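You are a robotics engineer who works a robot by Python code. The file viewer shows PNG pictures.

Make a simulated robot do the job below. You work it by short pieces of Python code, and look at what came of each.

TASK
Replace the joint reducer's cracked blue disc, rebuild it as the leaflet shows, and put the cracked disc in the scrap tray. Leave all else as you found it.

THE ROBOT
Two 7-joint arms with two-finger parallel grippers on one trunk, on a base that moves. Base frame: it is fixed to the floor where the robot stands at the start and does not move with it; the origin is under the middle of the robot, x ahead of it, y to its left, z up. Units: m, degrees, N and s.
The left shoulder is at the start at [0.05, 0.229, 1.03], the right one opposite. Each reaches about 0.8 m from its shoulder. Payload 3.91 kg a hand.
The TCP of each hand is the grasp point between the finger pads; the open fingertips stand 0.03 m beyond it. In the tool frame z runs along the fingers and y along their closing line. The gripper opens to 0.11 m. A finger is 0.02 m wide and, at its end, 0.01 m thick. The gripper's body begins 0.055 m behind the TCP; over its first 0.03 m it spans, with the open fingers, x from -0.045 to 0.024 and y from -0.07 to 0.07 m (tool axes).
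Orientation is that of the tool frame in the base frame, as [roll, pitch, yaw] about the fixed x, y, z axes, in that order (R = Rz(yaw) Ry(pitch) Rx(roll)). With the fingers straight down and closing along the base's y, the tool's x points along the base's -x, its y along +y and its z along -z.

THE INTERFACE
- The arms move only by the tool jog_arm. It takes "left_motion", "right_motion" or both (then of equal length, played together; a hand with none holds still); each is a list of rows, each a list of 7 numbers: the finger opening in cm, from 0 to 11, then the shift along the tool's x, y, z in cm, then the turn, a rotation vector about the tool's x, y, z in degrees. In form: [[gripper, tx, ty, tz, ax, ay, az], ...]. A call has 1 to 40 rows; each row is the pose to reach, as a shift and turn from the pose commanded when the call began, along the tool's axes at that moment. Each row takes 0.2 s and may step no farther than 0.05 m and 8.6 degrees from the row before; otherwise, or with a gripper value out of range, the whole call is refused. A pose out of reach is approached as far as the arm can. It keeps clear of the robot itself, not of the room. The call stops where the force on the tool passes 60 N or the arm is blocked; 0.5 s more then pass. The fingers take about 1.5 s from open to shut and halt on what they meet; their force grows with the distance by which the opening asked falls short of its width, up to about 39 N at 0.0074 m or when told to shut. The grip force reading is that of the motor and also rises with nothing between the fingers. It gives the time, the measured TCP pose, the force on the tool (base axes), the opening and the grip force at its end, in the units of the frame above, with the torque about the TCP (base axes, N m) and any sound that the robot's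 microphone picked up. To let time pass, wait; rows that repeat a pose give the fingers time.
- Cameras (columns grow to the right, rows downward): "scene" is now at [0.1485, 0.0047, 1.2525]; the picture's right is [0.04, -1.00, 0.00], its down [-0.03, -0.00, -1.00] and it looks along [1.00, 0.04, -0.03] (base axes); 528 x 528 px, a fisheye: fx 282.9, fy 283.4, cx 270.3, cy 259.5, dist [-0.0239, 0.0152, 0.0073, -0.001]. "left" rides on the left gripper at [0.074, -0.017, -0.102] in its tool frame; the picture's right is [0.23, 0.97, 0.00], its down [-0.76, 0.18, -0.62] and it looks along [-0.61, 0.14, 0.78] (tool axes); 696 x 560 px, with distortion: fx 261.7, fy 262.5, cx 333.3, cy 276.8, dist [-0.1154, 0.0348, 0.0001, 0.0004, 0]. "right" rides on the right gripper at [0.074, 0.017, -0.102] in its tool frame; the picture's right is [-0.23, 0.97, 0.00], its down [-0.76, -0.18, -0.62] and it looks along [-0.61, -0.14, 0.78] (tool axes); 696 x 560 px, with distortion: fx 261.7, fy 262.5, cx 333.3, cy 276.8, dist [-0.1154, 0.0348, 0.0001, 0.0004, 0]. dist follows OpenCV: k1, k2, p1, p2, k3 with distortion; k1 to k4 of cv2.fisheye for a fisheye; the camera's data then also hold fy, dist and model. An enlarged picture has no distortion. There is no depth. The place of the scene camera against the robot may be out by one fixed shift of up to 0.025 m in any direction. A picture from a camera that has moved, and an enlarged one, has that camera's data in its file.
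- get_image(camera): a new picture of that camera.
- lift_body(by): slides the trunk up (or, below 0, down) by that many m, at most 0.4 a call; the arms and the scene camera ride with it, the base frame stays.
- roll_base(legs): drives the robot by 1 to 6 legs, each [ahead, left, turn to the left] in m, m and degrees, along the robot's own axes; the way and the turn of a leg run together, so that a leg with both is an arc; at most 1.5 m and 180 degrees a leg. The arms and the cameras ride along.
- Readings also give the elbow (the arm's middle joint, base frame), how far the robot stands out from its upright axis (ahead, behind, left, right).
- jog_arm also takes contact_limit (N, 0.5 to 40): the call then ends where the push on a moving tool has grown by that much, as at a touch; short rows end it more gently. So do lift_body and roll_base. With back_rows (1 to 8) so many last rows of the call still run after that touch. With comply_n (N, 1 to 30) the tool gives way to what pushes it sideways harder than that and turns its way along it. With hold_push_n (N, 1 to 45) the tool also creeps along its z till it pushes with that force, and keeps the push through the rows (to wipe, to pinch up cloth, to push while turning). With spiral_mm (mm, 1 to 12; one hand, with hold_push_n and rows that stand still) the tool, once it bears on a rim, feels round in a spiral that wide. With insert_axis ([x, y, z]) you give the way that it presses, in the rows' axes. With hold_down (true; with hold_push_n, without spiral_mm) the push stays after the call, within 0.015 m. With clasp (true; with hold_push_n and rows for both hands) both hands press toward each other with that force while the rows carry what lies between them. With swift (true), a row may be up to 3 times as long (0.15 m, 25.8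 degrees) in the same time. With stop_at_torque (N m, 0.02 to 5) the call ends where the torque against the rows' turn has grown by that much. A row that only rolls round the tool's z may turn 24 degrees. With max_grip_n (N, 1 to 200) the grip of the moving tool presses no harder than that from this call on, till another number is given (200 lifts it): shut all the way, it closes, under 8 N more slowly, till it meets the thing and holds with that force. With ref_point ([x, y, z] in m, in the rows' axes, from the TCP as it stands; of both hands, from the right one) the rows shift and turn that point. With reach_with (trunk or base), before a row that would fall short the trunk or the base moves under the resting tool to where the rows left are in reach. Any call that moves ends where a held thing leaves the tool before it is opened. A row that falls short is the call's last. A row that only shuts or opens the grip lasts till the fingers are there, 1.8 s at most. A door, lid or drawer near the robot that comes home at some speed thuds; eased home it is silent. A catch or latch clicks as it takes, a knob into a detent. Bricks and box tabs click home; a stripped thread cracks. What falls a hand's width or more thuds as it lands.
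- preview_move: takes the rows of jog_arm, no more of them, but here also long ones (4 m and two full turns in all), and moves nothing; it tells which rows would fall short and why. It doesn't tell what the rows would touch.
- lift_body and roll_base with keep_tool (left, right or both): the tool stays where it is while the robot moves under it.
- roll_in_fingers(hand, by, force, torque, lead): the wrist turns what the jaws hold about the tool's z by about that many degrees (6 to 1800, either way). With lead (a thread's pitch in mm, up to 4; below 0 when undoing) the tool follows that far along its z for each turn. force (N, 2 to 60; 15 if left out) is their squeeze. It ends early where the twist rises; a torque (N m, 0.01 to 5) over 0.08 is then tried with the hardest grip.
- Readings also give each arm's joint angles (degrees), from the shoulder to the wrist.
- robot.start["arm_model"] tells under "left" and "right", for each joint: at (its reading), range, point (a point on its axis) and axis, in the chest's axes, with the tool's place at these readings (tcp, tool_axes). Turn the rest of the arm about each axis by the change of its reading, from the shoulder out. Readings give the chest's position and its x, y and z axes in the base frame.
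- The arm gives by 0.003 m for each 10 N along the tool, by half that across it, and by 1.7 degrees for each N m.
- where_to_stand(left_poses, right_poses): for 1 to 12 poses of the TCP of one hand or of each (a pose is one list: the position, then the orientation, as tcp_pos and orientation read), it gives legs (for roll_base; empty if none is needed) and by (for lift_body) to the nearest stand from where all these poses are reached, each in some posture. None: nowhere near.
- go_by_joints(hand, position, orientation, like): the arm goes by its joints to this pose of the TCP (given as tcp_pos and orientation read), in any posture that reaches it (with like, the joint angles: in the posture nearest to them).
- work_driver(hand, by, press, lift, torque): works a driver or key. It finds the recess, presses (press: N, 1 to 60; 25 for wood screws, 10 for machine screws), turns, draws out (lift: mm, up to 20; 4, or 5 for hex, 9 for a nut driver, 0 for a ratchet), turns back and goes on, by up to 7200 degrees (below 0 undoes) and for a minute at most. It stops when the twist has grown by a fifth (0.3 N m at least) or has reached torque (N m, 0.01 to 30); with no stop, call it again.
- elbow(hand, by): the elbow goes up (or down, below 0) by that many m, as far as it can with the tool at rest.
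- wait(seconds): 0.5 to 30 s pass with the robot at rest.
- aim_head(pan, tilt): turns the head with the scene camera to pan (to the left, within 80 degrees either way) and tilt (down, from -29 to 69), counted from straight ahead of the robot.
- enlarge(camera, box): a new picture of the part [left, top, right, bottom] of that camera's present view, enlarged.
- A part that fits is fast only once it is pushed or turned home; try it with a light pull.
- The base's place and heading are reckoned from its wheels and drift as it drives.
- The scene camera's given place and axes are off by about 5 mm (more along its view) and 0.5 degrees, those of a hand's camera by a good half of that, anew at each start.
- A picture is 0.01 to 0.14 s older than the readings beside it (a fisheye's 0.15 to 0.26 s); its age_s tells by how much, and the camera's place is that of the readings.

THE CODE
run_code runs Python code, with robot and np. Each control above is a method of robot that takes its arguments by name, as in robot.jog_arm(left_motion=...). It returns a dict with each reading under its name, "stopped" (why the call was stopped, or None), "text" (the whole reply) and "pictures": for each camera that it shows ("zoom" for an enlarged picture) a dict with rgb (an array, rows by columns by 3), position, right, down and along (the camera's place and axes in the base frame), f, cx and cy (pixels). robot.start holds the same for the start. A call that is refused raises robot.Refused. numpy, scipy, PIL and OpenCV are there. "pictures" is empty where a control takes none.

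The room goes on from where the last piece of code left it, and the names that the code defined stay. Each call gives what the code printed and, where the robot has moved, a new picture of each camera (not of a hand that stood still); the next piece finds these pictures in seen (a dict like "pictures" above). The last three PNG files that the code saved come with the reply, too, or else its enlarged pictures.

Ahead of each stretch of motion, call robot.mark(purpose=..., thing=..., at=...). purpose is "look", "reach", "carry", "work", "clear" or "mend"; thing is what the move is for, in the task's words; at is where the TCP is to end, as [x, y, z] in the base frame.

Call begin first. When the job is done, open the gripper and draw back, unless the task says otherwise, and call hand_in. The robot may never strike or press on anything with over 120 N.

Request:
begin()

```text
The code runs in /workdir/runs/start0.
t: 0.0
left_tcp_pos: [0.4925, 0.0294, 1.1241]
left_orientation: [-179.9, 0.1, 179.9]
left_contact_force: [0.5, 0.4, 0.6]
left_wrist_torque: [0.02, 0.0, 0.03]
left_opening: 0.1098
left_grip_force: 0.1
left_joint angles: [118.5, 5.2, -81.2, 53.5, -72.1, 115.2, -125.4]
left_elbow: [0.3222, 0.2374, 1.1814]
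right_tcp_pos: [0.3704, -0.2842, 1.1198]
right_orientation: [180.0, 0.0, -179.9]
right_contact_force: [-0.7, -0.5, -0.6]
right_wrist_torque: [-0.01, 0.01, 0.0]
right_opening: 0.11
right_grip_force: 0.1
right_joint angles: [139.0, 55.2, -100.3, 98.4, -56.6, 115.2, -131.8]
right_elbow: [0.1783, -0.4718, 1.1734]
trunk travel left (down, up): [-0.25, 0.253]
robot x, y, heading: [-0.0009, -0.0016, 0.0]
stands out: [0.54, 0.295, 0.305, 0.539]
chest position: [-0.0001, -0.0009, 1.0301]
chest axes: [[1.0, 0.0, 0.0], [0.0, 1.0, 0.0], [0.0, 0.0, 1.0]]
head pan, tilt: [2.3, 1.8]
at 0 s; pictures: scene, right, left
```

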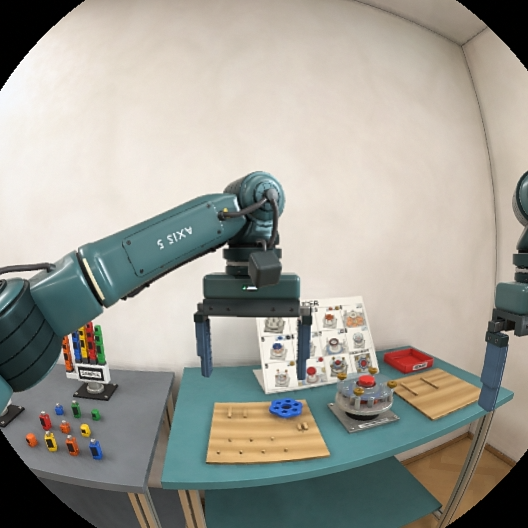

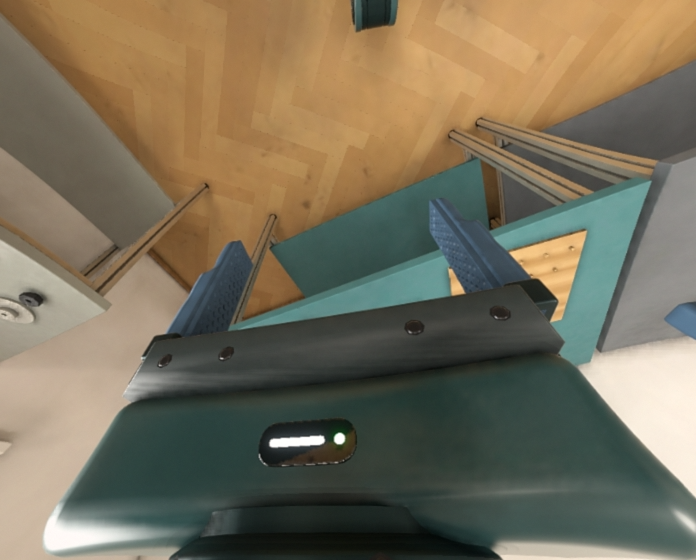

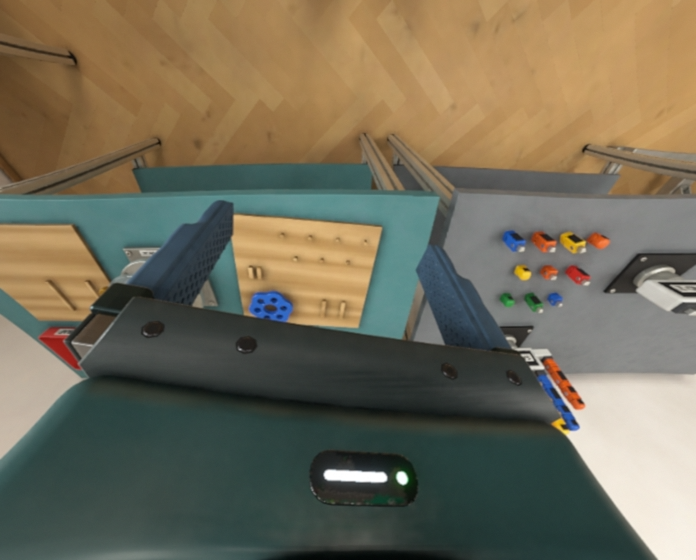

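```python
from PIL import Image
print(robot.start.keys())
r=robot.enlarge(camera="scene", box=[250,285,380,405])
Image.fromarray(r['pictures']['zoom']['rgb']).save('a.png')
print({k:v for k,v in r['pictures']['zoom'].items() if k!='rgb'}, r['pictures']['zoom']['rgb'].shape)
r=robot.enlarge(camera="scene", box=[320,340,440,440])
Image.fromarray(r['pictures']['zoom']['rgb']).save('b.png')
r=robot.enlarge(camera="scene", box=[195,365,345,485])
Image.fromarray(r['pictures']['zoom']['rgb']).save('c.png')
print(robot.start['arm_model'])
```

```text
dict_keys(['stopped', 'text', 't', 'left_tcp_pos', 'left_orientation', 'left_contact_force', 'left_wrist_torque', 'left_opening', 'left_grip_force', 'left_joint angles', 'left_elbow', 'right_tcp_pos', 'right_orientation', 'right_contact_force', 'right_wrist_torque', 'right_opening', 'right_grip_force', 'right_joint angles', 'right_elbow', 'trunk travel left (down, up)', 'robot x, y, heading', 'stands out', 'chest position', 'chest axes', 'head pan, tilt', 'pictures', 'arm_model'])
{'position': array([0.1485, 0.0047, 1.2525]), 'right': array([ 0.0394, -0.9992,  0.    ]), 'down': array([-0.0318, -0.0013, -0.9995]), 'along': array([ 0.9987,  0.0394, -0.0318]), 'f': 985.7, 'cx': 78.1, 'cy': -78.6, 'age_s': 0.183} (528, 528, 3)
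{'left': {'at': [118.55, 5.2, -81.21, 53.53, -72.15, 115.16, -125.42], 'range': [[-66.0, 170.0], [-23.0, 147.0], [-147.0, 147.0], [2.0, 144.0], [-164.0, 164.0], [-115.0, 115.0], [-172.0, 172.0]], 'point': [[0.05, 0.1646, 0.0], [0.05, 0.229, 0.0], [0.1314, 0.2374, 0.0443], [0.3213, 0.2374, 0.1511], [0.3857, 0.1798, 0.1974], [0.4927, 0.0293, 0.2842], [0.4927, 0.0293, 0.2292]], 'axis': [[0.0, -1.0, 0.0], [-0.4779, 0.0, 0.8784], [-0.8748, -0.0906, -0.4759], [0.4844, -0.1521, -0.8615], [-0.5246, 0.7375, -0.4252], [0.8149, 0.5796, 0.0], [0.0, 0.0001, 1.0]], 'slides': [False, False, False, False, False, False, False], 'tcp': [0.4927, 0.0293, 0.0942], 'tool_axes': [[-1.0, 0.0, 0.0], [0.0, 1.0, -0.0001], [0.0, -0.0001, -1.0]]}, 'right': {'at': [139.01, 55.24, -100.26, 98.39, -56.63, 115.16, -131.76], 'range': [[-66.0, 170.0], [-23.0, 147.0], [-147.0, 147.0], [2.0, 144.0], [-164.0, 164.0], [-115.0, 115.0], [-172.0, 172.0]], 'point': [[0.05, -0.1646, 0.0], [0.05, -0.229, 0.0], [0.0848, -0.3054, 0.04], [0.1792, -0.4725, 0.1433], [0.2465, -0.4223, 0.1941], [0.3695, -0.2846, 0.2808], [0.3695, -0.2846, 0.2258]], 'axis': [[0.0, -1.0, 0.0], [0.7548, 0.0, -0.656], [0.374, -0.8215, 0.4303], [-0.6468, 0.1015, 0.7559], [0.603, 0.675, 0.4253], [-0.7458, 0.6662, 0.0001], [0.0, 0.0001, -1.0]], 'slides': [False, False, False, False, False, False, False], 'tcp': [0.3695, -0.2846, 0.0908], 'tool_axes': [[-1.0, 0.0002, 0.0], [0.0002, 1.0, 0.0001], [0.0, 0.0001, -1.0]]}}
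at 0 s; pictures: a.png, b.png, c.png
```

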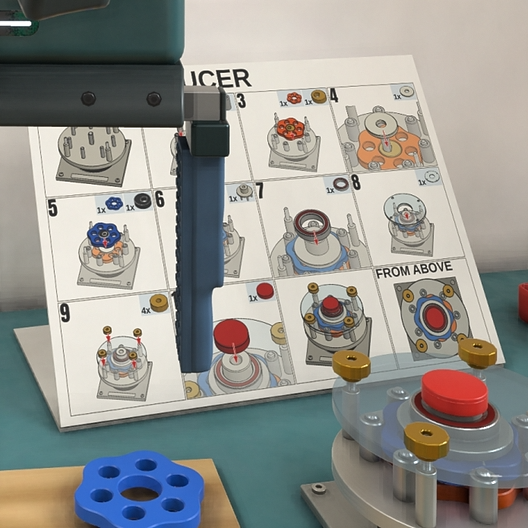

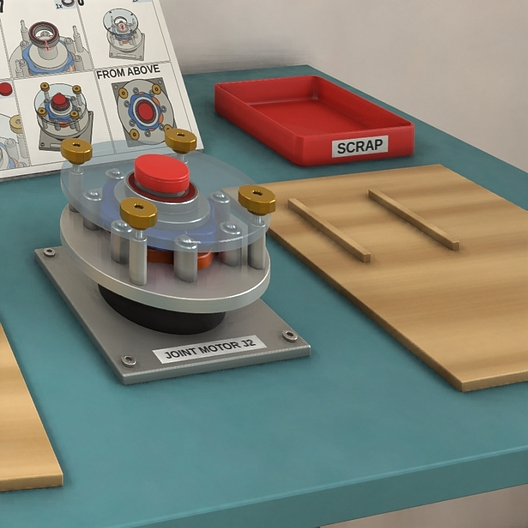

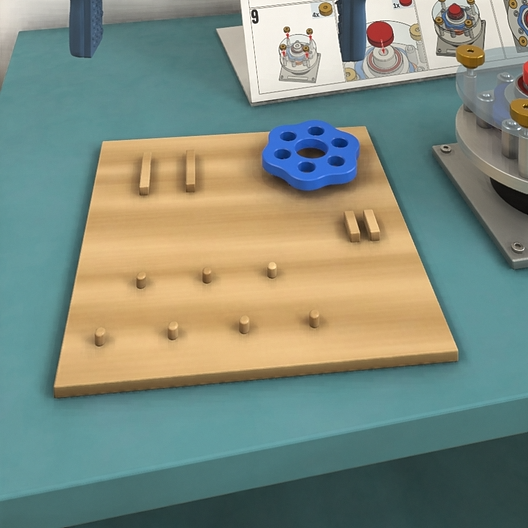

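```python
def zoom(cam, box, name=None, scale=None):
    r=robot.enlarge(camera=cam, box=[int(b) for b in box])
    p=r['pictures']['zoom']
    if name:
        im=Image.fromarray(p['rgb'])
        if scale: im=im.resize((int(im.width*scale),int(im.height*scale)),Image.LANCZOS)
        im.save(name)
    return p
zoom('scene',[305,295,375,365],'a.png',2)
zoom('scene',[250,310,310,400],'b.png',2)
zoom('scene',[300,335,375,400],'c.png',2)
```

```text
at 0 s; pictures: a.png, b.png, c.png
```

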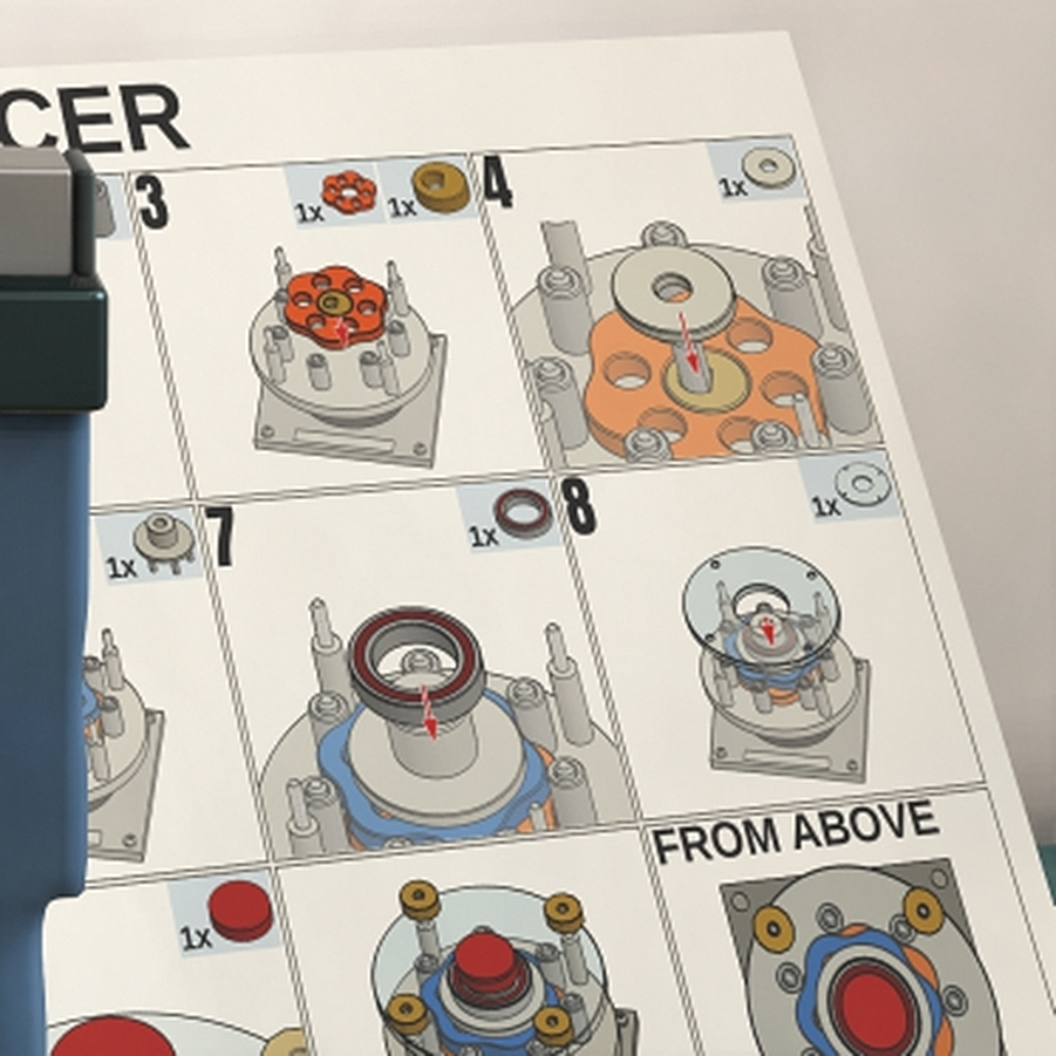

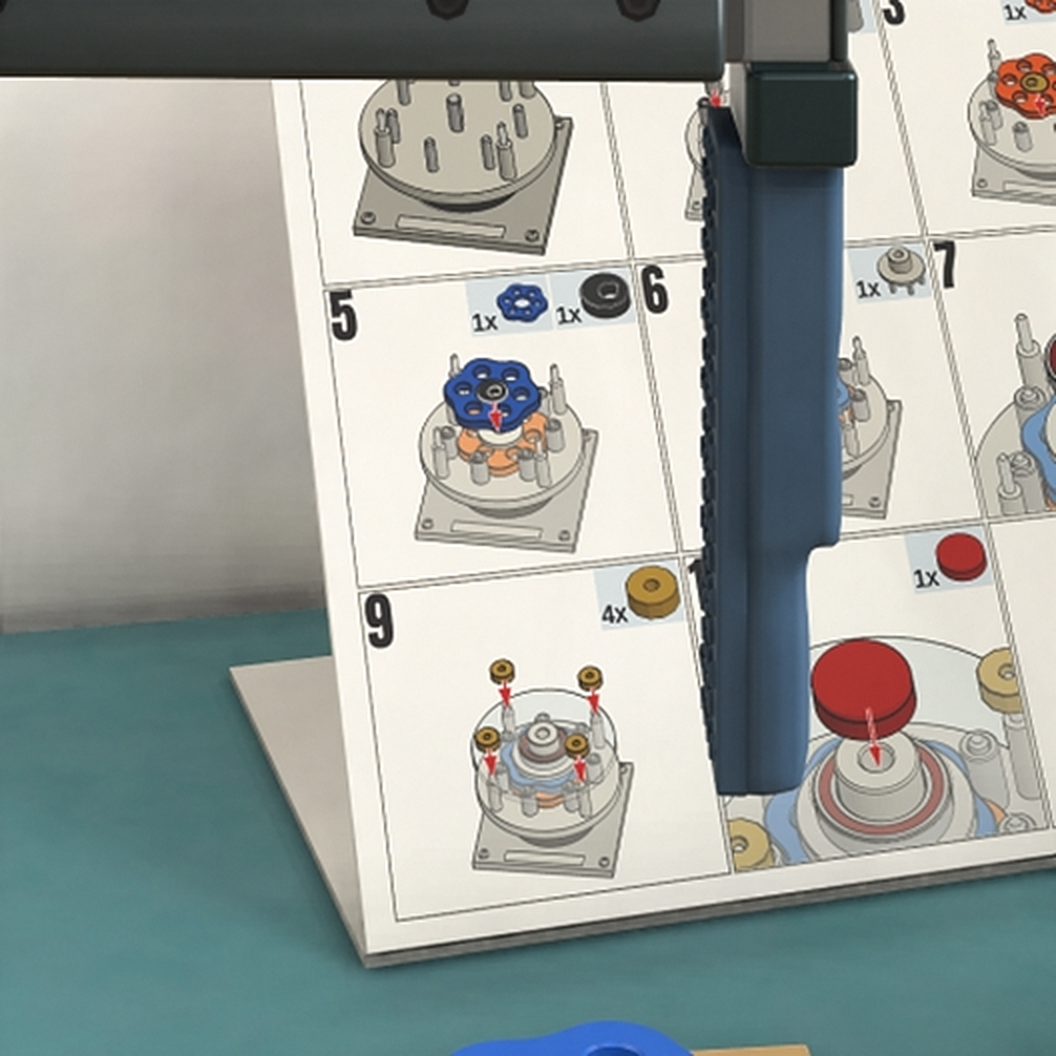

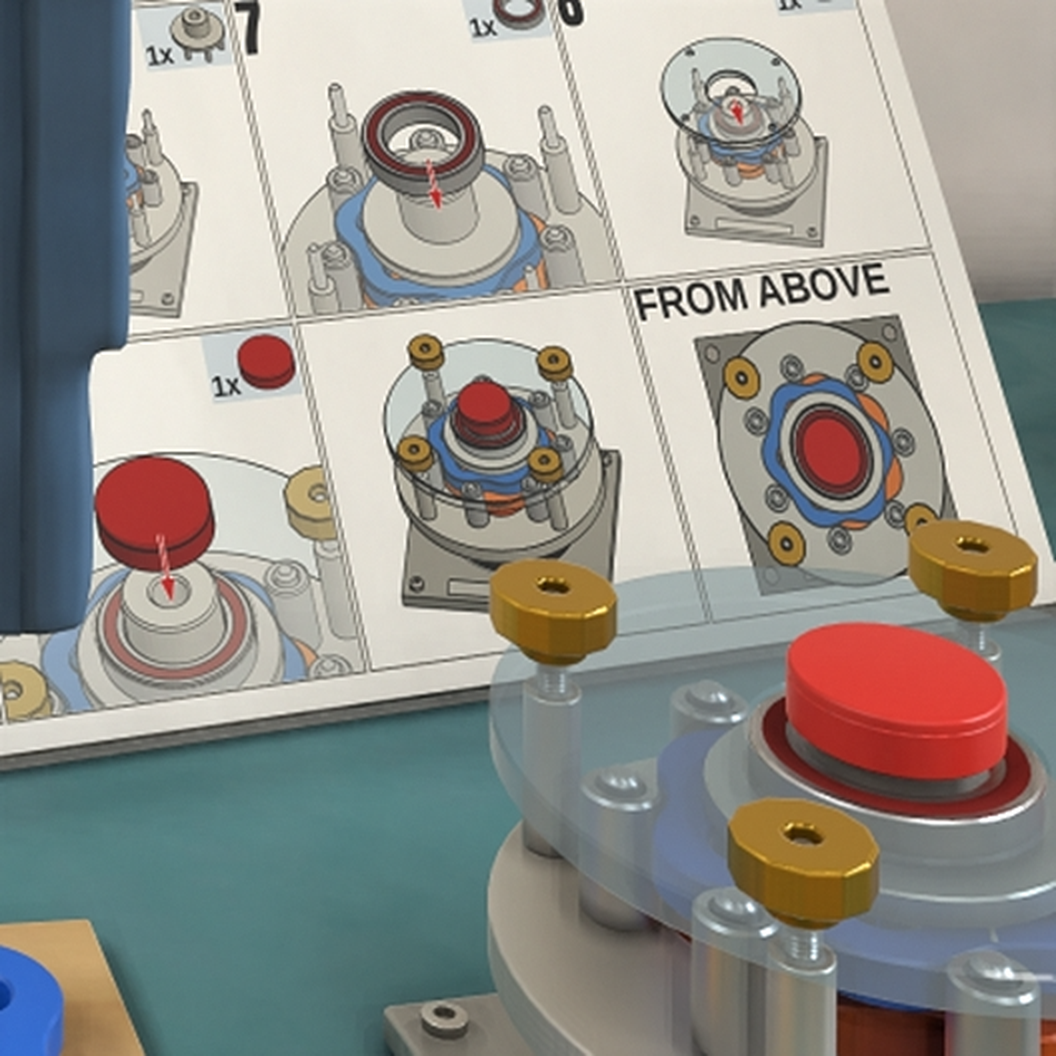

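```python
import cv2
from scipy.spatial.transform import Rotation as Rot
P0=robot.start['pictures']
for k,p in P0.items(): print(k,{a:b for a,b in p.items() if a!='rgb'})
def ray(p,u,v):
    f=p['f']; fy=p.get('fy',f)
    K=np.array([[f,0,p['cx']],[0,fy,p['cy']],[0,0,1.]])
    d=p.get('dist')
    pt=np.array([[[u,v]]],float)
    if d is None: x,y=(u-p['cx'])/f,(v-p['cy'])/fy
    elif len(d)==4: x,y=cv2.fisheye.undistortPoints(pt,K,np.array(d,float))[0,0]
    else: x,y=cv2.undistortPointsIter(pt,K,np.array(d,float),None,None,(3,100,1e-10))[0,0]
    r=x*np.array(p['right'])+y*np.array(p['down'])+np.array(p['along'])
    return np.array(p['position'],float), r/np.linalg.norm(r)
def proj(p,X):
    X=np.atleast_2d(np.array(X,float))-np.array(p['position'])
    c=np.stack([X@np.array(p['right']),X@np.array(p['down']),X@np.array(p['along'])],1)
    f=p['f']; fy=p.get('fy',f)
    K=np.array([[f,0,p['cx']],[0,fy,p['cy']],[0,0,1.]])
    d=p.get('dist')
    if d is None: return np.stack([c[:,0]/c[:,2]*f+p['cx'],c[:,1]/c[:,2]*fy+p['cy']],1)
    if len(d)==4: return cv2.fisheye.projectPoints(c[None],np.zeros(3),np.zeros(3),K,np.array(d,float))[0][0]
    return cv2.projectPoints(c,np.zeros(3),np.zeros(3),K,np.array(d,float))[0][:,0]
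def tri(*obs):
    A=np.zeros((3,3));b=np.zeros(3);rs=[]
    for p,u,v in obs:
        o,d=ray(p,u,v);M=np.eye(3)-np.outer(d,d);A+=M;b+=M@o;rs.append((o,M))
    X=np.linalg.solve(A,b)
    return X,[round(float(np.linalg.norm(M@(X-o))),4) for o,M in rs]
def onz(p,u,v,z):
    o,d=ray(p,u,v);return o+d*(z-o[2])/d[2]
np.set_printoptions(precision=4,suppress=True)
print('disc',tri((P0['scene'],286,406),(P0['left'],270,305)))
print('board near-left',tri((P0['scene'],206,461),(P0['left'],382,227)))
print('board far-left',tri((P0['scene'],214,403),(P0['left'],359,327)))
print('table near-left',tri((P0['scene'],162,481),(P0['left'],438,196),(P0['right'],651,178)))
```

```text
scene {'position': array([0.1485, 0.0047, 1.2525]), 'right': array([ 0.0394, -0.9992,  0.    ]), 'down': array([-0.0318, -0.0013, -0.9995]), 'along': array([ 0.9987,  0.0394, -0.0318]), 'f': 282.9, 'cx': 270.3, 'cy': 259.5, 'fy': 283.4, 'dist': array([-0.0239,  0.0152,  0.0073, -0.001 ]), 'model': 'fisheye', 'age_s': 0.183}
right {'position': array([ 0.2953, -0.2681,  1.2239]), 'right': array([ 2.270e-01,  9.739e-01, -7.000e-04]), 'down': array([ 0.7616, -0.1771,  0.6235]), 'along': array([ 0.6071, -0.142 , -0.7819]), 'f': 261.7, 'cx': 333.3, 'cy': 276.8, 'fy': 262.5, 'dist': array([-1.154e-01,  3.480e-02,  1.000e-04,  4.000e-04,  0.000e+00]), 'model': 'radial', 'age_s': 0.132}
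left {'position': array([0.4184, 0.0111, 1.2248]), 'right': array([-2.280e-01,  9.736e-01, -7.000e-04]), 'down': array([0.762 , 0.1789, 0.6223]), 'along': array([ 0.606 ,  0.1415, -0.7827]), 'f': 261.7, 'cx': 333.3, 'cy': 276.8, 'fy': 262.5, 'dist': array([-1.154e-01,  3.480e-02,  1.000e-04,  4.000e-04,  0.000e+00]), 'model': 'radial', 'age_s': 0.102}
disc (array([ 0.8009, -0.0194,  0.8541]), [0.0093, 0.0093])
board near-left (array([0.6144, 0.1544, 0.8027]), [0.0073, 0.0073])
board far-left (array([0.9079, 0.2012, 0.7824]), [0.008, 0.008])
table near-left (array([0.5353, 0.2298, 0.7999]), [0.0058, 0.0074, 0.0027])
at 0 s; pictures: none, as the robot has not moved
```

```python
S=P0['scene']
for n,(u,v,z) in dict(tabNL=(162,481,.795),tabFL=(184,367,.795),tabFR=(407,347,.795),tabNR=(514,394,.795),tabN=(350,462,.795),
  b1NL=(206,461,.805),b1NR=(330,455,.805),b1FR=(305,400,.805),b1FL=(214,403,.805),
  plNL=(348,431,.80),plNR=(399,419,.80),plFL=(329,405,.80),cap=(367,380,.90),
  b2NL=(432,419,.805),b2FL=(383,385,.805),b2FR=(436,367,.805),b2NR=(490,394,.805),tray=(408,358,.81),leafL=(265,392,.795),leafR=(375,374,.795)).items():
    print(n,onz(S,u,v,z))
L=P0['left']
for n,(u,v,z) in dict(tabNL=(438,196,.795),b1NL=(382,227,.805),b1FL=(359,327,.805),b1NR=(234,215,.805),b2NL=(76,224,.805),plNL=(160,248,.8),plNR=(122,248,.8)).items():
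    print(n,onz(L,u,v,z))
# finger tips in scene
print(proj(S,[[0.4925,0.0294+0.06,1.1241-0.03],[0.4925,0.0294-0.06,1.1241-0.03],[0.3704,-0.2842+0.06,1.1198-0.03]]))
zoom('left',[90,190,400,350],'a.png',1.5)
zoom('scene',[370,330,500,430],'b.png',2)
zoom('scene',[325,360,405,440],'c.png',2)
```

```text
tabNL [0.5379 0.238  0.795 ]
tabFL [1.1452 0.3861 0.795 ]
tabFR [ 1.3571 -0.6049  0.795 ]
tabNR [ 0.7662 -0.7677  0.795 ]
tabN [ 0.6272 -0.1509  0.795 ]
b1NL [0.6138 0.1613 0.805 ]
b1NR [ 0.6469 -0.1078  0.805 ]
b1FR [ 0.9113 -0.07    0.805 ]
b1FL [0.8752 0.2001 0.805 ]
plNL [ 0.7436 -0.1688  0.8   ]
plNR [ 0.7709 -0.321   0.8   ]
plFL [ 0.8839 -0.1398  0.8   ]
cap [ 0.8415 -0.2339  0.9   ]
b2NL [ 0.7358 -0.4083  0.805 ]
b2FL [ 0.9784 -0.3419  0.805 ]
b2FR [ 1.0687 -0.6062  0.805 ]
b2NR [ 0.7924 -0.6702  0.805 ]
tray [ 1.1839 -0.5291  0.81  ]
leafL [0.9816 0.0548 0.795 ]
leafR [ 1.093  -0.3501  0.795 ]
tabNL [0.5371 0.224  0.795 ]
b1NL [0.6127 0.146  0.805 ]
b1FL [0.8805 0.1833 0.805 ]
b1NR [ 0.6484 -0.1149  0.805 ]
b2NL [ 0.7306 -0.4227  0.805 ]
plNL [ 0.7551 -0.2663  0.8   ]
plNR [ 0.7729 -0.3484  0.8   ]
[[217.0228 370.0828]
 [307.5702 372.2356]
 [485.911  401.2692]]
at 0 s; pictures: a.png, b.png, c.png
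```

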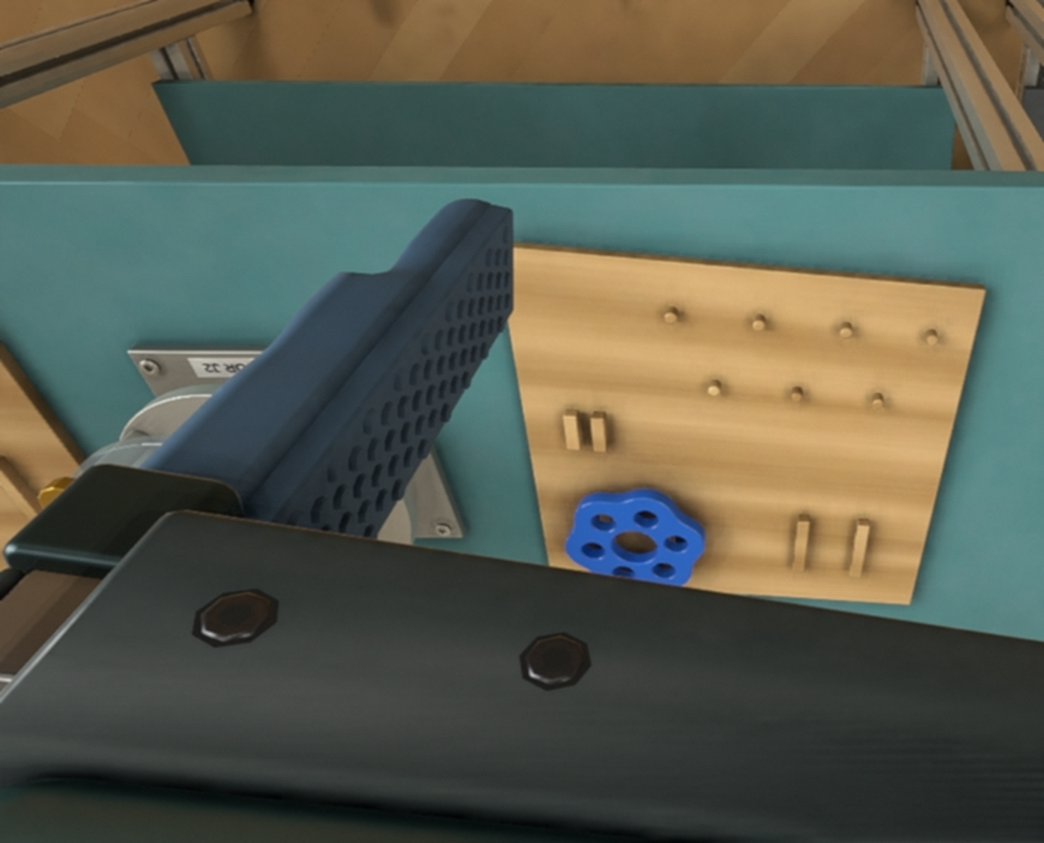

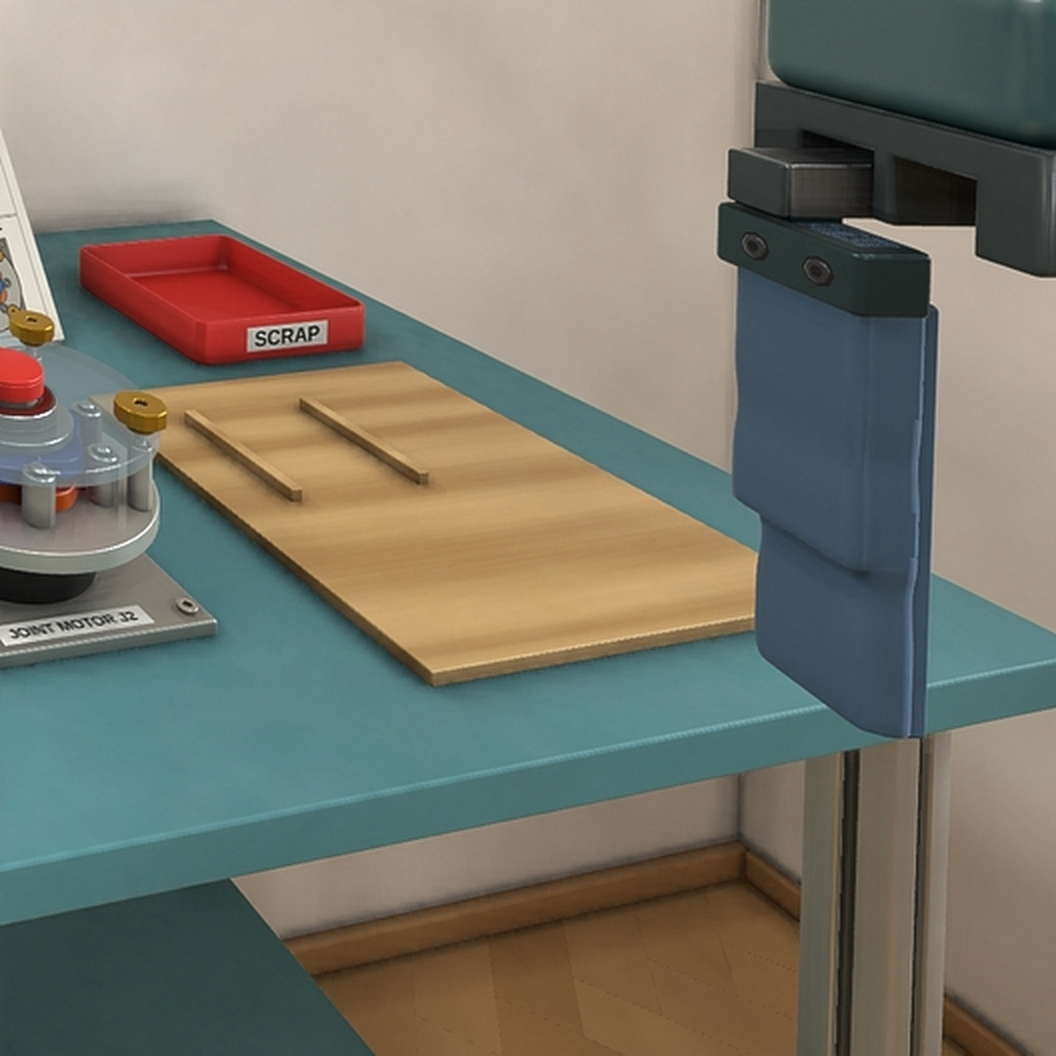

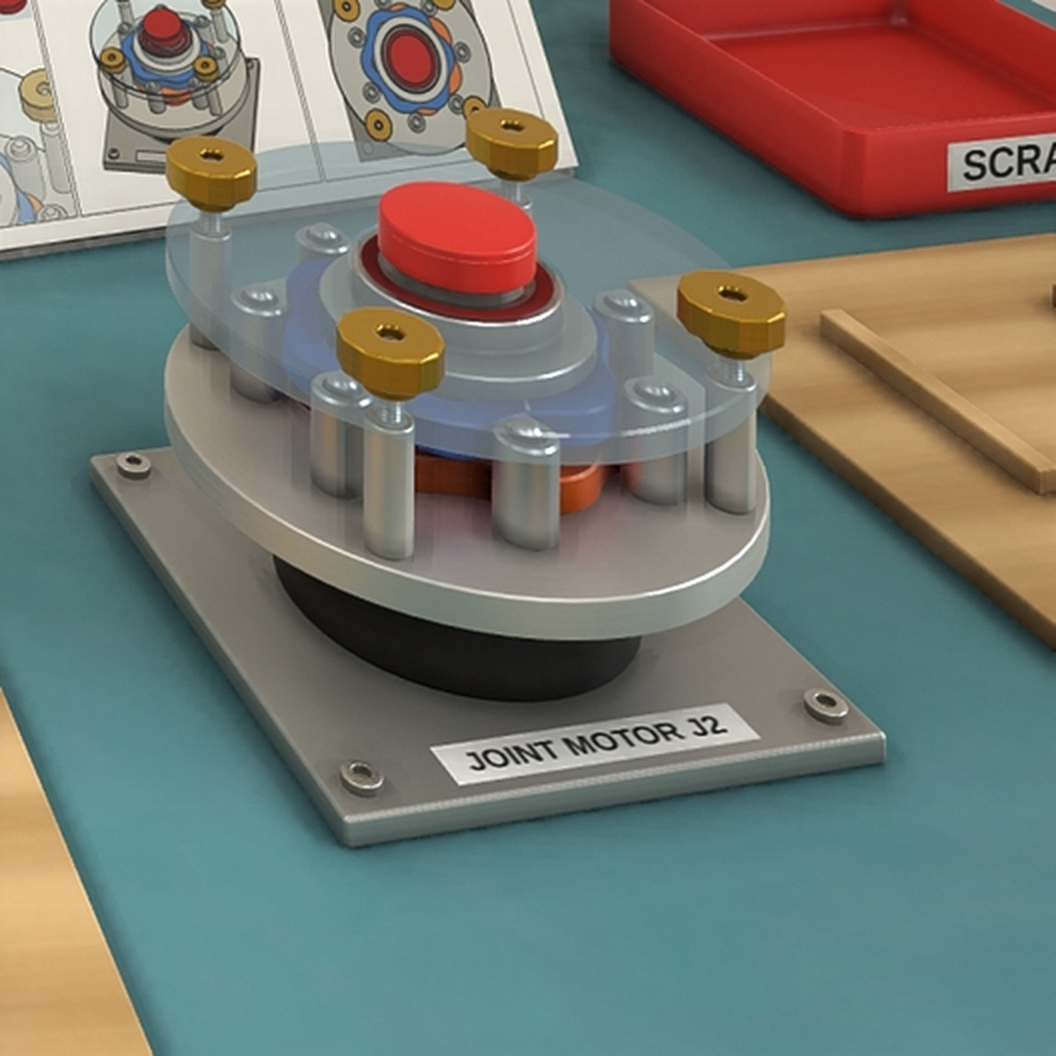

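```python
Rr=P0['right']
print('shelf NR',tri((L,133,168),(Rr,272,243)))
print('shelf NL',tri((L,370,163),(Rr,480,160)))
print('leg foot R',onz(Rr,274,214,0),onz(L,159,141,0))
print('leg foot L',onz(Rr,450,131,0),onz(L,364,133,0))
print('wheel',onz(Rr,375,30,0.1),onz(Rr,375,30,0.05))
e1=np.array([np.cos(np.radians(12.8)),np.sin(np.radians(12.8))]);e2=np.array([-e1[1],e1[0]])
AM=robot.start['arm_model']
def fk(hand,q,full=False):
    m=AM[hand];T=np.eye(4);pts=[];axs=[]
    for i in range(7):
        a=np.array(m['axis'][i],float);a/=np.linalg.norm(a);p=np.array(m['point'][i])
        pts.append(T[:3,:3]@p+T[:3,3]);axs.append(T[:3,:3]@a)
        R=Rot.from_rotvec(a*np.radians(q[i]-m['at'][i])).as_matrix()
        M=np.eye(4);M[:3,:3]=R;M[:3,3]=p-R@p;T=T@M
    pos=T[:3,:3]@np.array(m['tcp'])+T[:3,3];Rm=T[:3,:3]@np.array(m['tool_axes']).T
    return (pos,Rm,np.array(pts),np.array(axs)) if full else (pos,Rm)
m=AM['left'];p=np.array(m['point']);print(np.linalg.norm(p[3]-p[1]),np.linalg.norm(p[5]-p[3]),np.linalg.norm(np.array(m['tcp'])-p[5]))
print(robot.where_to_stand(right_poses=[[0.83,-0.24,0.88,180,0,192.8],[1.15,-0.53,0.86,180,0,192.8],[0.9,-0.5,0.83,180,0,192.8]],left_poses=[[0.83,-0.24,0.88,180,0,192.8],[0.83,-0.02,0.83,180,0,192.8],[0.66,0.05,0.83,180,0,192.8]])['text'])
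print(robot.where_to_stand(right_poses=[[0.83,-0.24,0.88,180,0,192.8],[0.9,-0.5,0.83,180,0,192.8]],left_poses=[[0.83,-0.24,0.88,180,0,192.8],[0.83,-0.02,0.83,180,0,192.8],[0.66,0.05,0.83,180,0,192.8]])['text'])
zoom('right',[300,0,450,120],'a.png')
```

```text
shelf NR (array([ 0.8253, -0.671 ,  0.2427]), [0.012, 0.012])
shelf NL (array([0.6323, 0.1918, 0.2714]), [0.0025, 0.0025])
leg foot R [ 0.7813 -0.6914  0.    ] [ 0.7923 -0.7022  0.    ]
leg foot L [0.5797 0.1804 0.    ] [0.5755 0.1816 0.    ]
wheel [ 0.1882 -0.1031  0.1   ] [ 0.1834 -0.0957  0.05  ]
0.3106532793968221 0.30066456392465013 0.19
legs: [[0.45, -0.3, 0.0], [0.0, 0.0, 30.0]]
by: 0.0
legs: [[0.375, -0.225, 0.0]]
by: 0.0
at 0 s; pictures: scene, a.png
```

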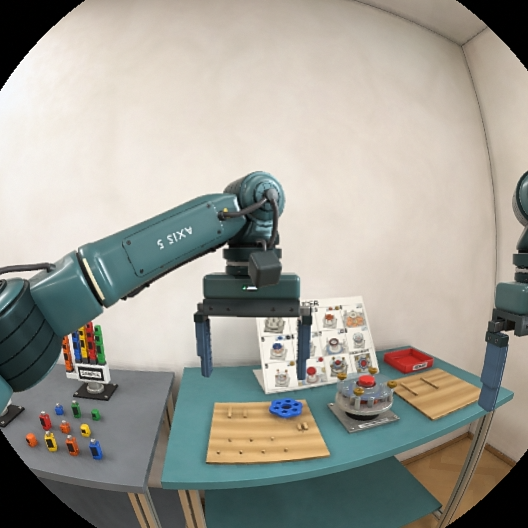

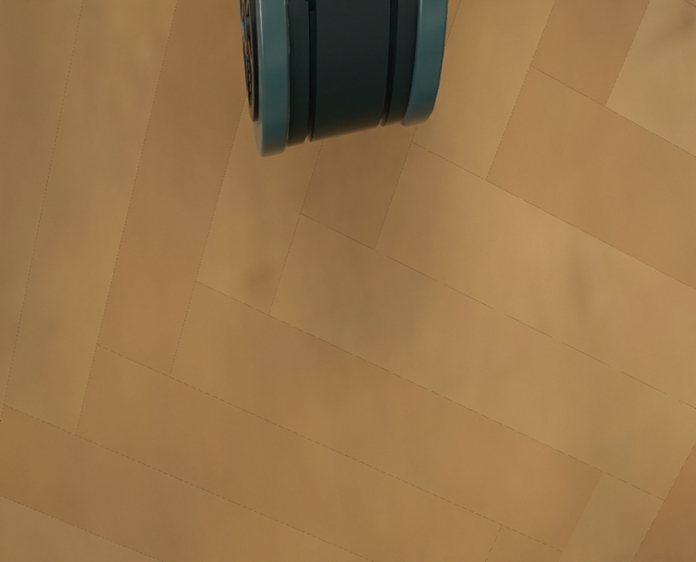

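```python
from scipy.optimize import least_squares
z=zoom('scene',[370,330,500,430])
z['position']=z['position']+np.array([0.012,-0.011,0])
for n,(u,v,h) in dict(trNL=(205,365,.795),trNR=(363,350,.795),trFL=(80,245,.825),trFR=(222,234,.825),r1a=(190,415,.813),r1b=(297,492,.813),r2a=(305,402,.813),r2b=(423,474,.813),bNL=(435,675,.805),bFR=(405,362,.805)).items():
    X=onz(z,u/2,v/2,h);print(n,X,'f,l',X[:2]@e1,X[:2]@e2)
def ik(hand,pos,Rm,q0=None,n=6,w=0.002):
    rg=np.array(AM[hand]['range']);best=None
    mid=rg.mean(1);half=(rg[:,1]-rg[:,0])/2
    rs=np.random.RandomState(0)
    for k in range(n):
        s=np.clip(np.array(q0 if q0 is not None else AM[hand]['at'],float)+(rs.randn(7)*35 if k else 0),rg[:,0]+1,rg[:,1]-1)
        def res(q):
            p,R=fk(hand,q)
            return np.r_[(p-pos)*10,Rot.from_matrix(R@Rm.T).as_rotvec()*2,w*((q-mid)/half)**3*10]
        r=least_squares(res,s,bounds=(rg[:,0],rg[:,1]),max_nfev=80)
        if best is None or r.cost<best.cost: best=r
    p,R=fk(hand,best.x)
    return best.x,np.linalg.norm(p-pos),np.degrees(Rot.from_matrix(R@Rm.T).magnitude())
def Rdown(yaw=0,tilt=0):
    # yaw: turn about base z from the start attitude; tilt: fingers lean forward
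    return Rot.from_euler('z',yaw,degrees=True).as_matrix()@Rot.from_euler('y',-tilt,degrees=True).as_matrix()@np.diag([-1.,1,-1])
f0,l0,zc=0.33,-0.47,1.10
for h,n,f,l,zz,t in [('left','red',.756,-.425,.88,0),('left','redhi',.756,-.425,1.0,0),('right','red',.756,-.425,.88,0),('left','pegs',.66,-.03,.82,0),('left','disc',.84,-.19,.82,0),('right','rails',.81,-.67,.83,0),('right','tray',1.0,-.76,.83,0),('right','tray',1.0,-.76,.83,20),('right','tray',1.0,-.76,.83,30)]:
    q,e,a=ik(h,np.array([f-f0,l-l0,zz-zc]),Rdown(0,t),n=3);print(h,n,t,q.round(0),round(e,4),round(a,1))
```

```text
trNL [ 1.0778 -0.4761  0.795 ] f,l 0.9455294240438602 -0.703090678769817
trNR [ 1.1074 -0.6157  0.795 ] f,l 0.9434876473454071 -0.8457564037552658
trFL [ 1.2387 -0.4436  0.825 ] f,l 1.109637621337089 -0.7069992772636993
trFR [ 1.2705 -0.5884  0.825 ] f,l 1.1086102216659153 -0.8552915789062374
r1a [ 0.9706 -0.4116  0.813 ] f,l 0.8552894002775143 -0.6164543102445821
r1b [ 0.8839 -0.434   0.813 ] f,l 0.7657611054106787 -0.6189934658582258
r2a [ 0.9911 -0.5016  0.813 ] f,l 0.855337406179713 -0.7087149994214075
r2b [ 0.9062 -0.525   0.813 ] f,l 0.7673546679245906 -0.712763257843821
bNL [ 0.7459 -0.4218  0.805 ] f,l 0.6339591677013984 -0.5765455555143699
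bFR [ 1.0685 -0.6225  0.805 ] f,l 0.9040861794155091 -0.8437246119575198
left red 0 [  96.   22. -103.  101.  -86.   79. -102.] 0.0 0.0
left redhi 0 [ 113.   22. -101.   99.  -70.   85. -106.] 0.0 0.0
right red 0 [  95.    6. -101.   88.  -84.   79.  -99.] 0.0 0.0
left pegs 0 [ -12.  100.  -13.  115.  -91.   63. -155.] 0.0 0.0
left disc 0 [  83.   49.  -96.   87.  -94.   78. -141.] 0.0 0.0
right rails 0 [  86.   43.  -99.   96.  -94.   79. -126.] 0.0 0.0
right tray 0 [  83.   16.  -92.   23.  -90.   79. -172.] 0.0118 3.5
right tray 20 [  82.   32.  -94.   52.  -98.   61. -157.] 0.0 0.0
right tray 30 [  83.   38.  -97.   64. -107.   51. -146.] 0.0 0.0
at 0 s; pictures: 015_zoom.png
```

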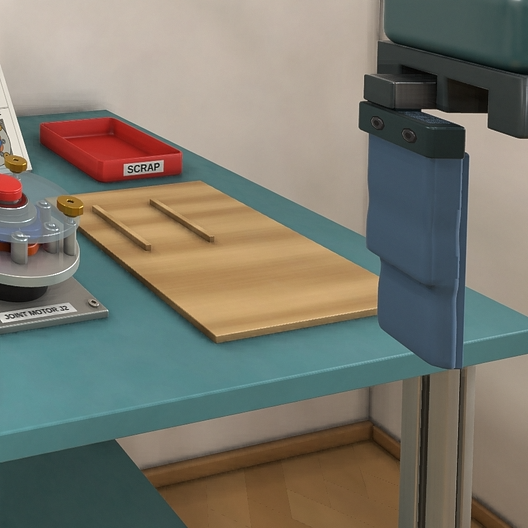

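```python
robot.mark(purpose="look",thing="joint reducer and the way to the bench",at=[0.4925,0.0294,1.1241])
r=robot.aim_head(pan=0,tilt=48)
print(r['text'])
```

```text
t: 1.5
left_tcp_pos: [0.4925, 0.0294, 1.1241]
left_orientation: [-179.9, 0.1, 179.9]
left_contact_force: [-0.5, -0.1, 0.7]
left_wrist_torque: [0.02, 0.01, -0.04]
left_opening: 0.1098
left_grip_force: 0.0
left_joint angles: [118.5, 5.2, -81.2, 53.5, -72.1, 115.2, -125.4]
left_elbow: [0.3222, 0.2374, 1.1814]
right_tcp_pos: [0.3704, -0.2842, 1.1198]
right_orientation: [180.0, 0.0, -179.9]
right_contact_force: [0.4, 0.8, 0.7]
right_wrist_torque: [-0.02, -0.01, -0.03]
right_opening: 0.11
right_grip_force: 0.0
right_joint angles: [139.0, 55.2, -100.3, 98.4, -56.6, 115.2, -131.8]
right_elbow: [0.1783, -0.4718, 1.1734]
trunk travel left (down, up): [-0.25, 0.253]
robot x, y, heading: [-0.0009, -0.0016, 0.0]
stands out: [0.54, 0.295, 0.305, 0.539]
chest position: [-0.0001, -0.0009, 1.0301]
chest axes: [[1.0, 0.0, 0.0], [0.0, 1.0, 0.0], [0.0, 0.0, 1.0]]
head pan, tilt: [0.1, 47.9]
at 2 s; pictures: scene
```

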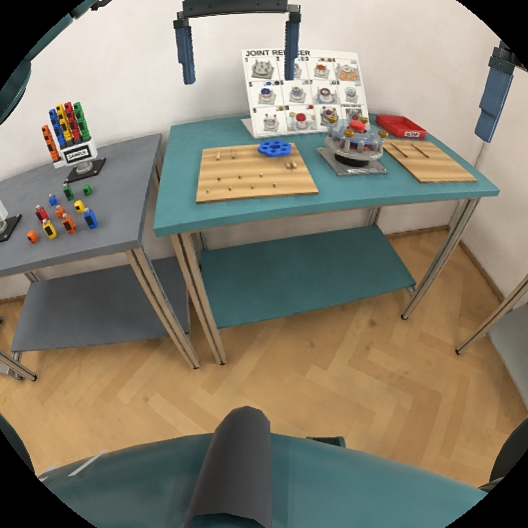

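```python
S1=seen['scene'];print({a:b for a,b in S1.items() if a!='rgb'})
print('front part',tri((S1,342,438),(Rr,353,29)), tri((S1,308,438),(Rr,394,24)))
for zz in (0.05,0.3,0.6,0.8,1.0,1.1): print(zz,onz(S1,270,434,zz),onz(S1,245,407,zz),onz(S1,325,437,zz))
print('other table leg',onz(S1,459,352,0),onz(S1,404,318,0))
print('other table corner',onz(Rr,108,306,0.795))
zoom('scene',[238,40,320,122],'a.png',2)
zoom('scene',[290,45,378,133],'b.png',2)
```

```text
{'position': array([0.1274, 0.0001, 1.1601]), 'right': array([ 0.0011, -1.    ,  0.    ]), 'down': array([-0.7415, -0.0008, -0.671 ]), 'along': array([ 0.671 ,  0.0008, -0.7415]), 'f': 282.9, 'cx': 270.3, 'cy': 259.5, 'fy': 283.4, 'dist': array([-0.0239,  0.0152,  0.0073, -0.001 ]), 'model': 'fisheye', 'age_s': 0.19}
front part (array([ 0.1985, -0.1952,  0.358 ]), [0.0001, 0.0001]) (array([ 0.2089, -0.0974,  0.3706]), [0.0045, 0.0045])
0.05 [0.2565 0.0014 0.05  ] [0.365  0.0981 0.05  ] [ 0.236  -0.2048  0.05  ]
0.3 [0.2274 0.0011 0.3   ] [0.3115 0.0761 0.3   ] [ 0.2116 -0.1587  0.3   ]
0.6 [0.1925 0.0008 0.6   ] [0.2473 0.0496 0.6   ] [ 0.1822 -0.1033  0.6   ]
0.8 [0.1693 0.0005 0.8   ] [0.2045 0.0319 0.8   ] [ 0.1626 -0.0664  0.8   ]
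1.0 [0.146  0.0003 1.    ] [0.1617 0.0142 1.    ] [ 0.1431 -0.0295  1.    ]
1.1 [0.1344 0.0002 1.1   ] [0.1403 0.0054 1.1   ] [ 0.1333 -0.011   1.1   ]
other table leg [ 0.5495 -0.952   0.    ] [ 0.7787 -0.6769  0.    ]
other table corner [ 0.5912 -0.9182  0.795 ]
at 2 s; pictures: a.png, b.png
```

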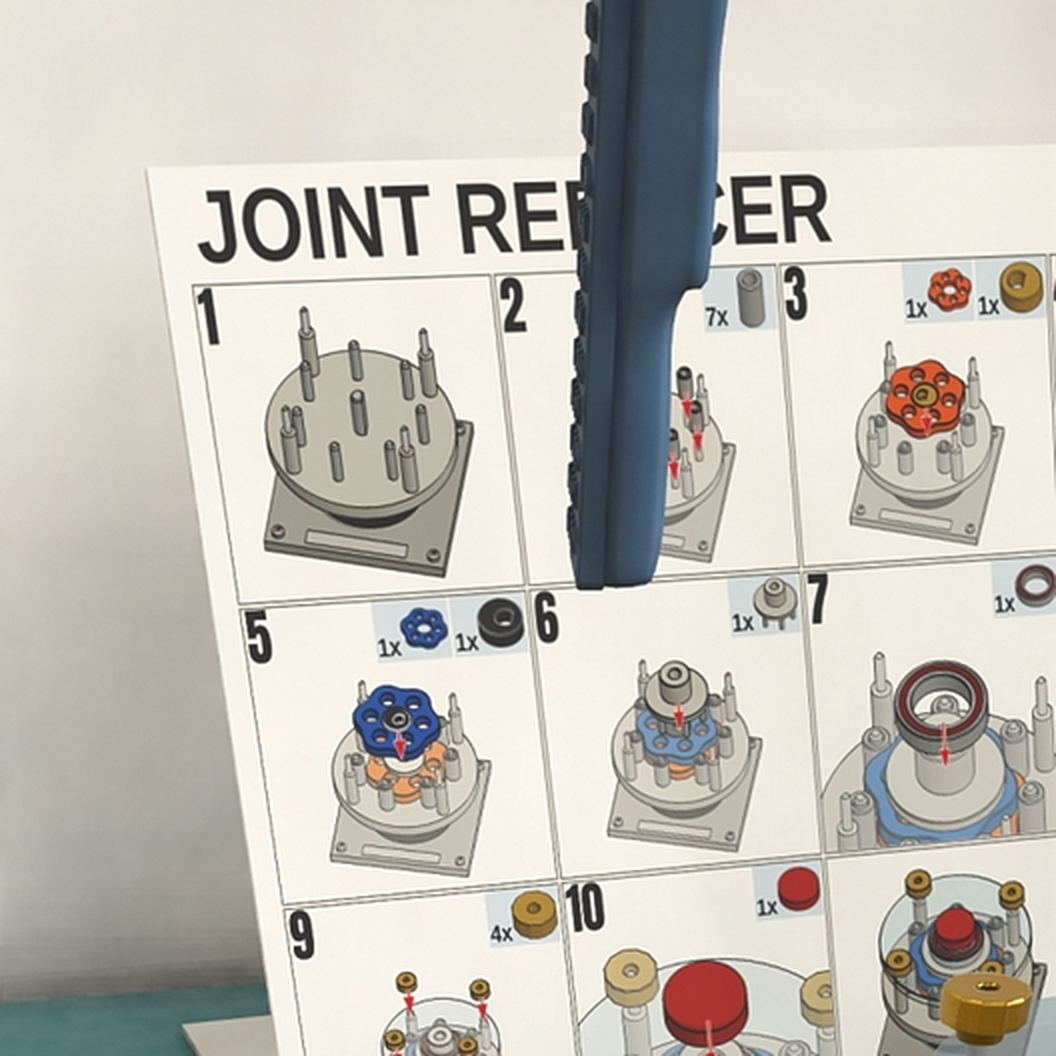

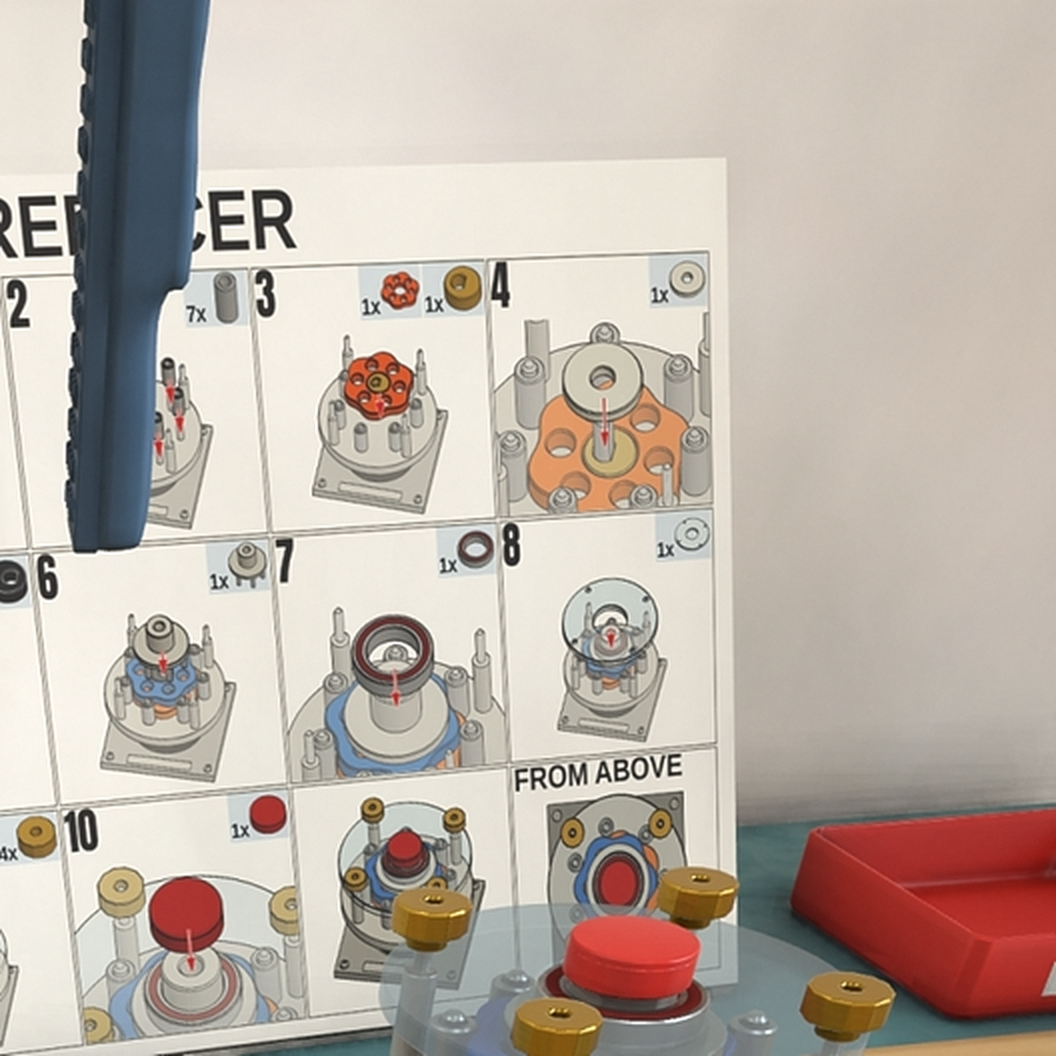

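```python
robot.mark(purpose="reach",thing="joint reducer",at=[0.912,-0.234,1.19])
r=robot.roll_base(legs=[[0.396,-0.4175,12.8]])
print(r['stopped'],r['robot x, y, heading'])
r=robot.lift_body(by=0.06)
print(r['text'])
```

```text
None [0.4411, -0.3614, 13.9]
t: 7.2
left_tcp_pos: [0.9143, -0.2191, 1.1832]
left_orientation: [179.9, -0.1, -166.1]
left_contact_force: [0.0, 0.0, 0.1]
left_wrist_torque: [0.01, -0.01, 0.04]
left_opening: 0.1098
left_grip_force: 0.0
left_joint angles: [118.5, 5.3, -81.2, 53.7, -72.1, 115.1, -125.3]
left_elbow: [0.6974, -0.056, 1.2416]
right_tcp_pos: [0.8696, -0.5526, 1.1793]
right_orientation: [-180.0, 0.0, -166.3]
right_contact_force: [0.3, -0.4, 0.7]
right_wrist_torque: [-0.02, 0.0, 0.01]
right_opening: 0.11
right_grip_force: 0.0
right_joint angles: [139.1, 55.3, -100.5, 98.5, -56.6, 115.0, -131.8]
right_elbow: [0.728, -0.7802, 1.2326]
trunk travel left (down, up): [-0.31, 0.193]
robot x, y, heading: [0.4413, -0.3615, 13.9]
stands out: [0.54, 0.295, 0.306, 0.539]
chest position: [0.4424, -0.3651, 1.0896]
chest axes: [[0.9708, 0.2397, -0.0002], [-0.2397, 0.9708, 0.0001], [0.0002, 0.0, 1.0]]
head pan, tilt: [0.1, 47.9]
at 7 s; pictures: scene, right, left
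```

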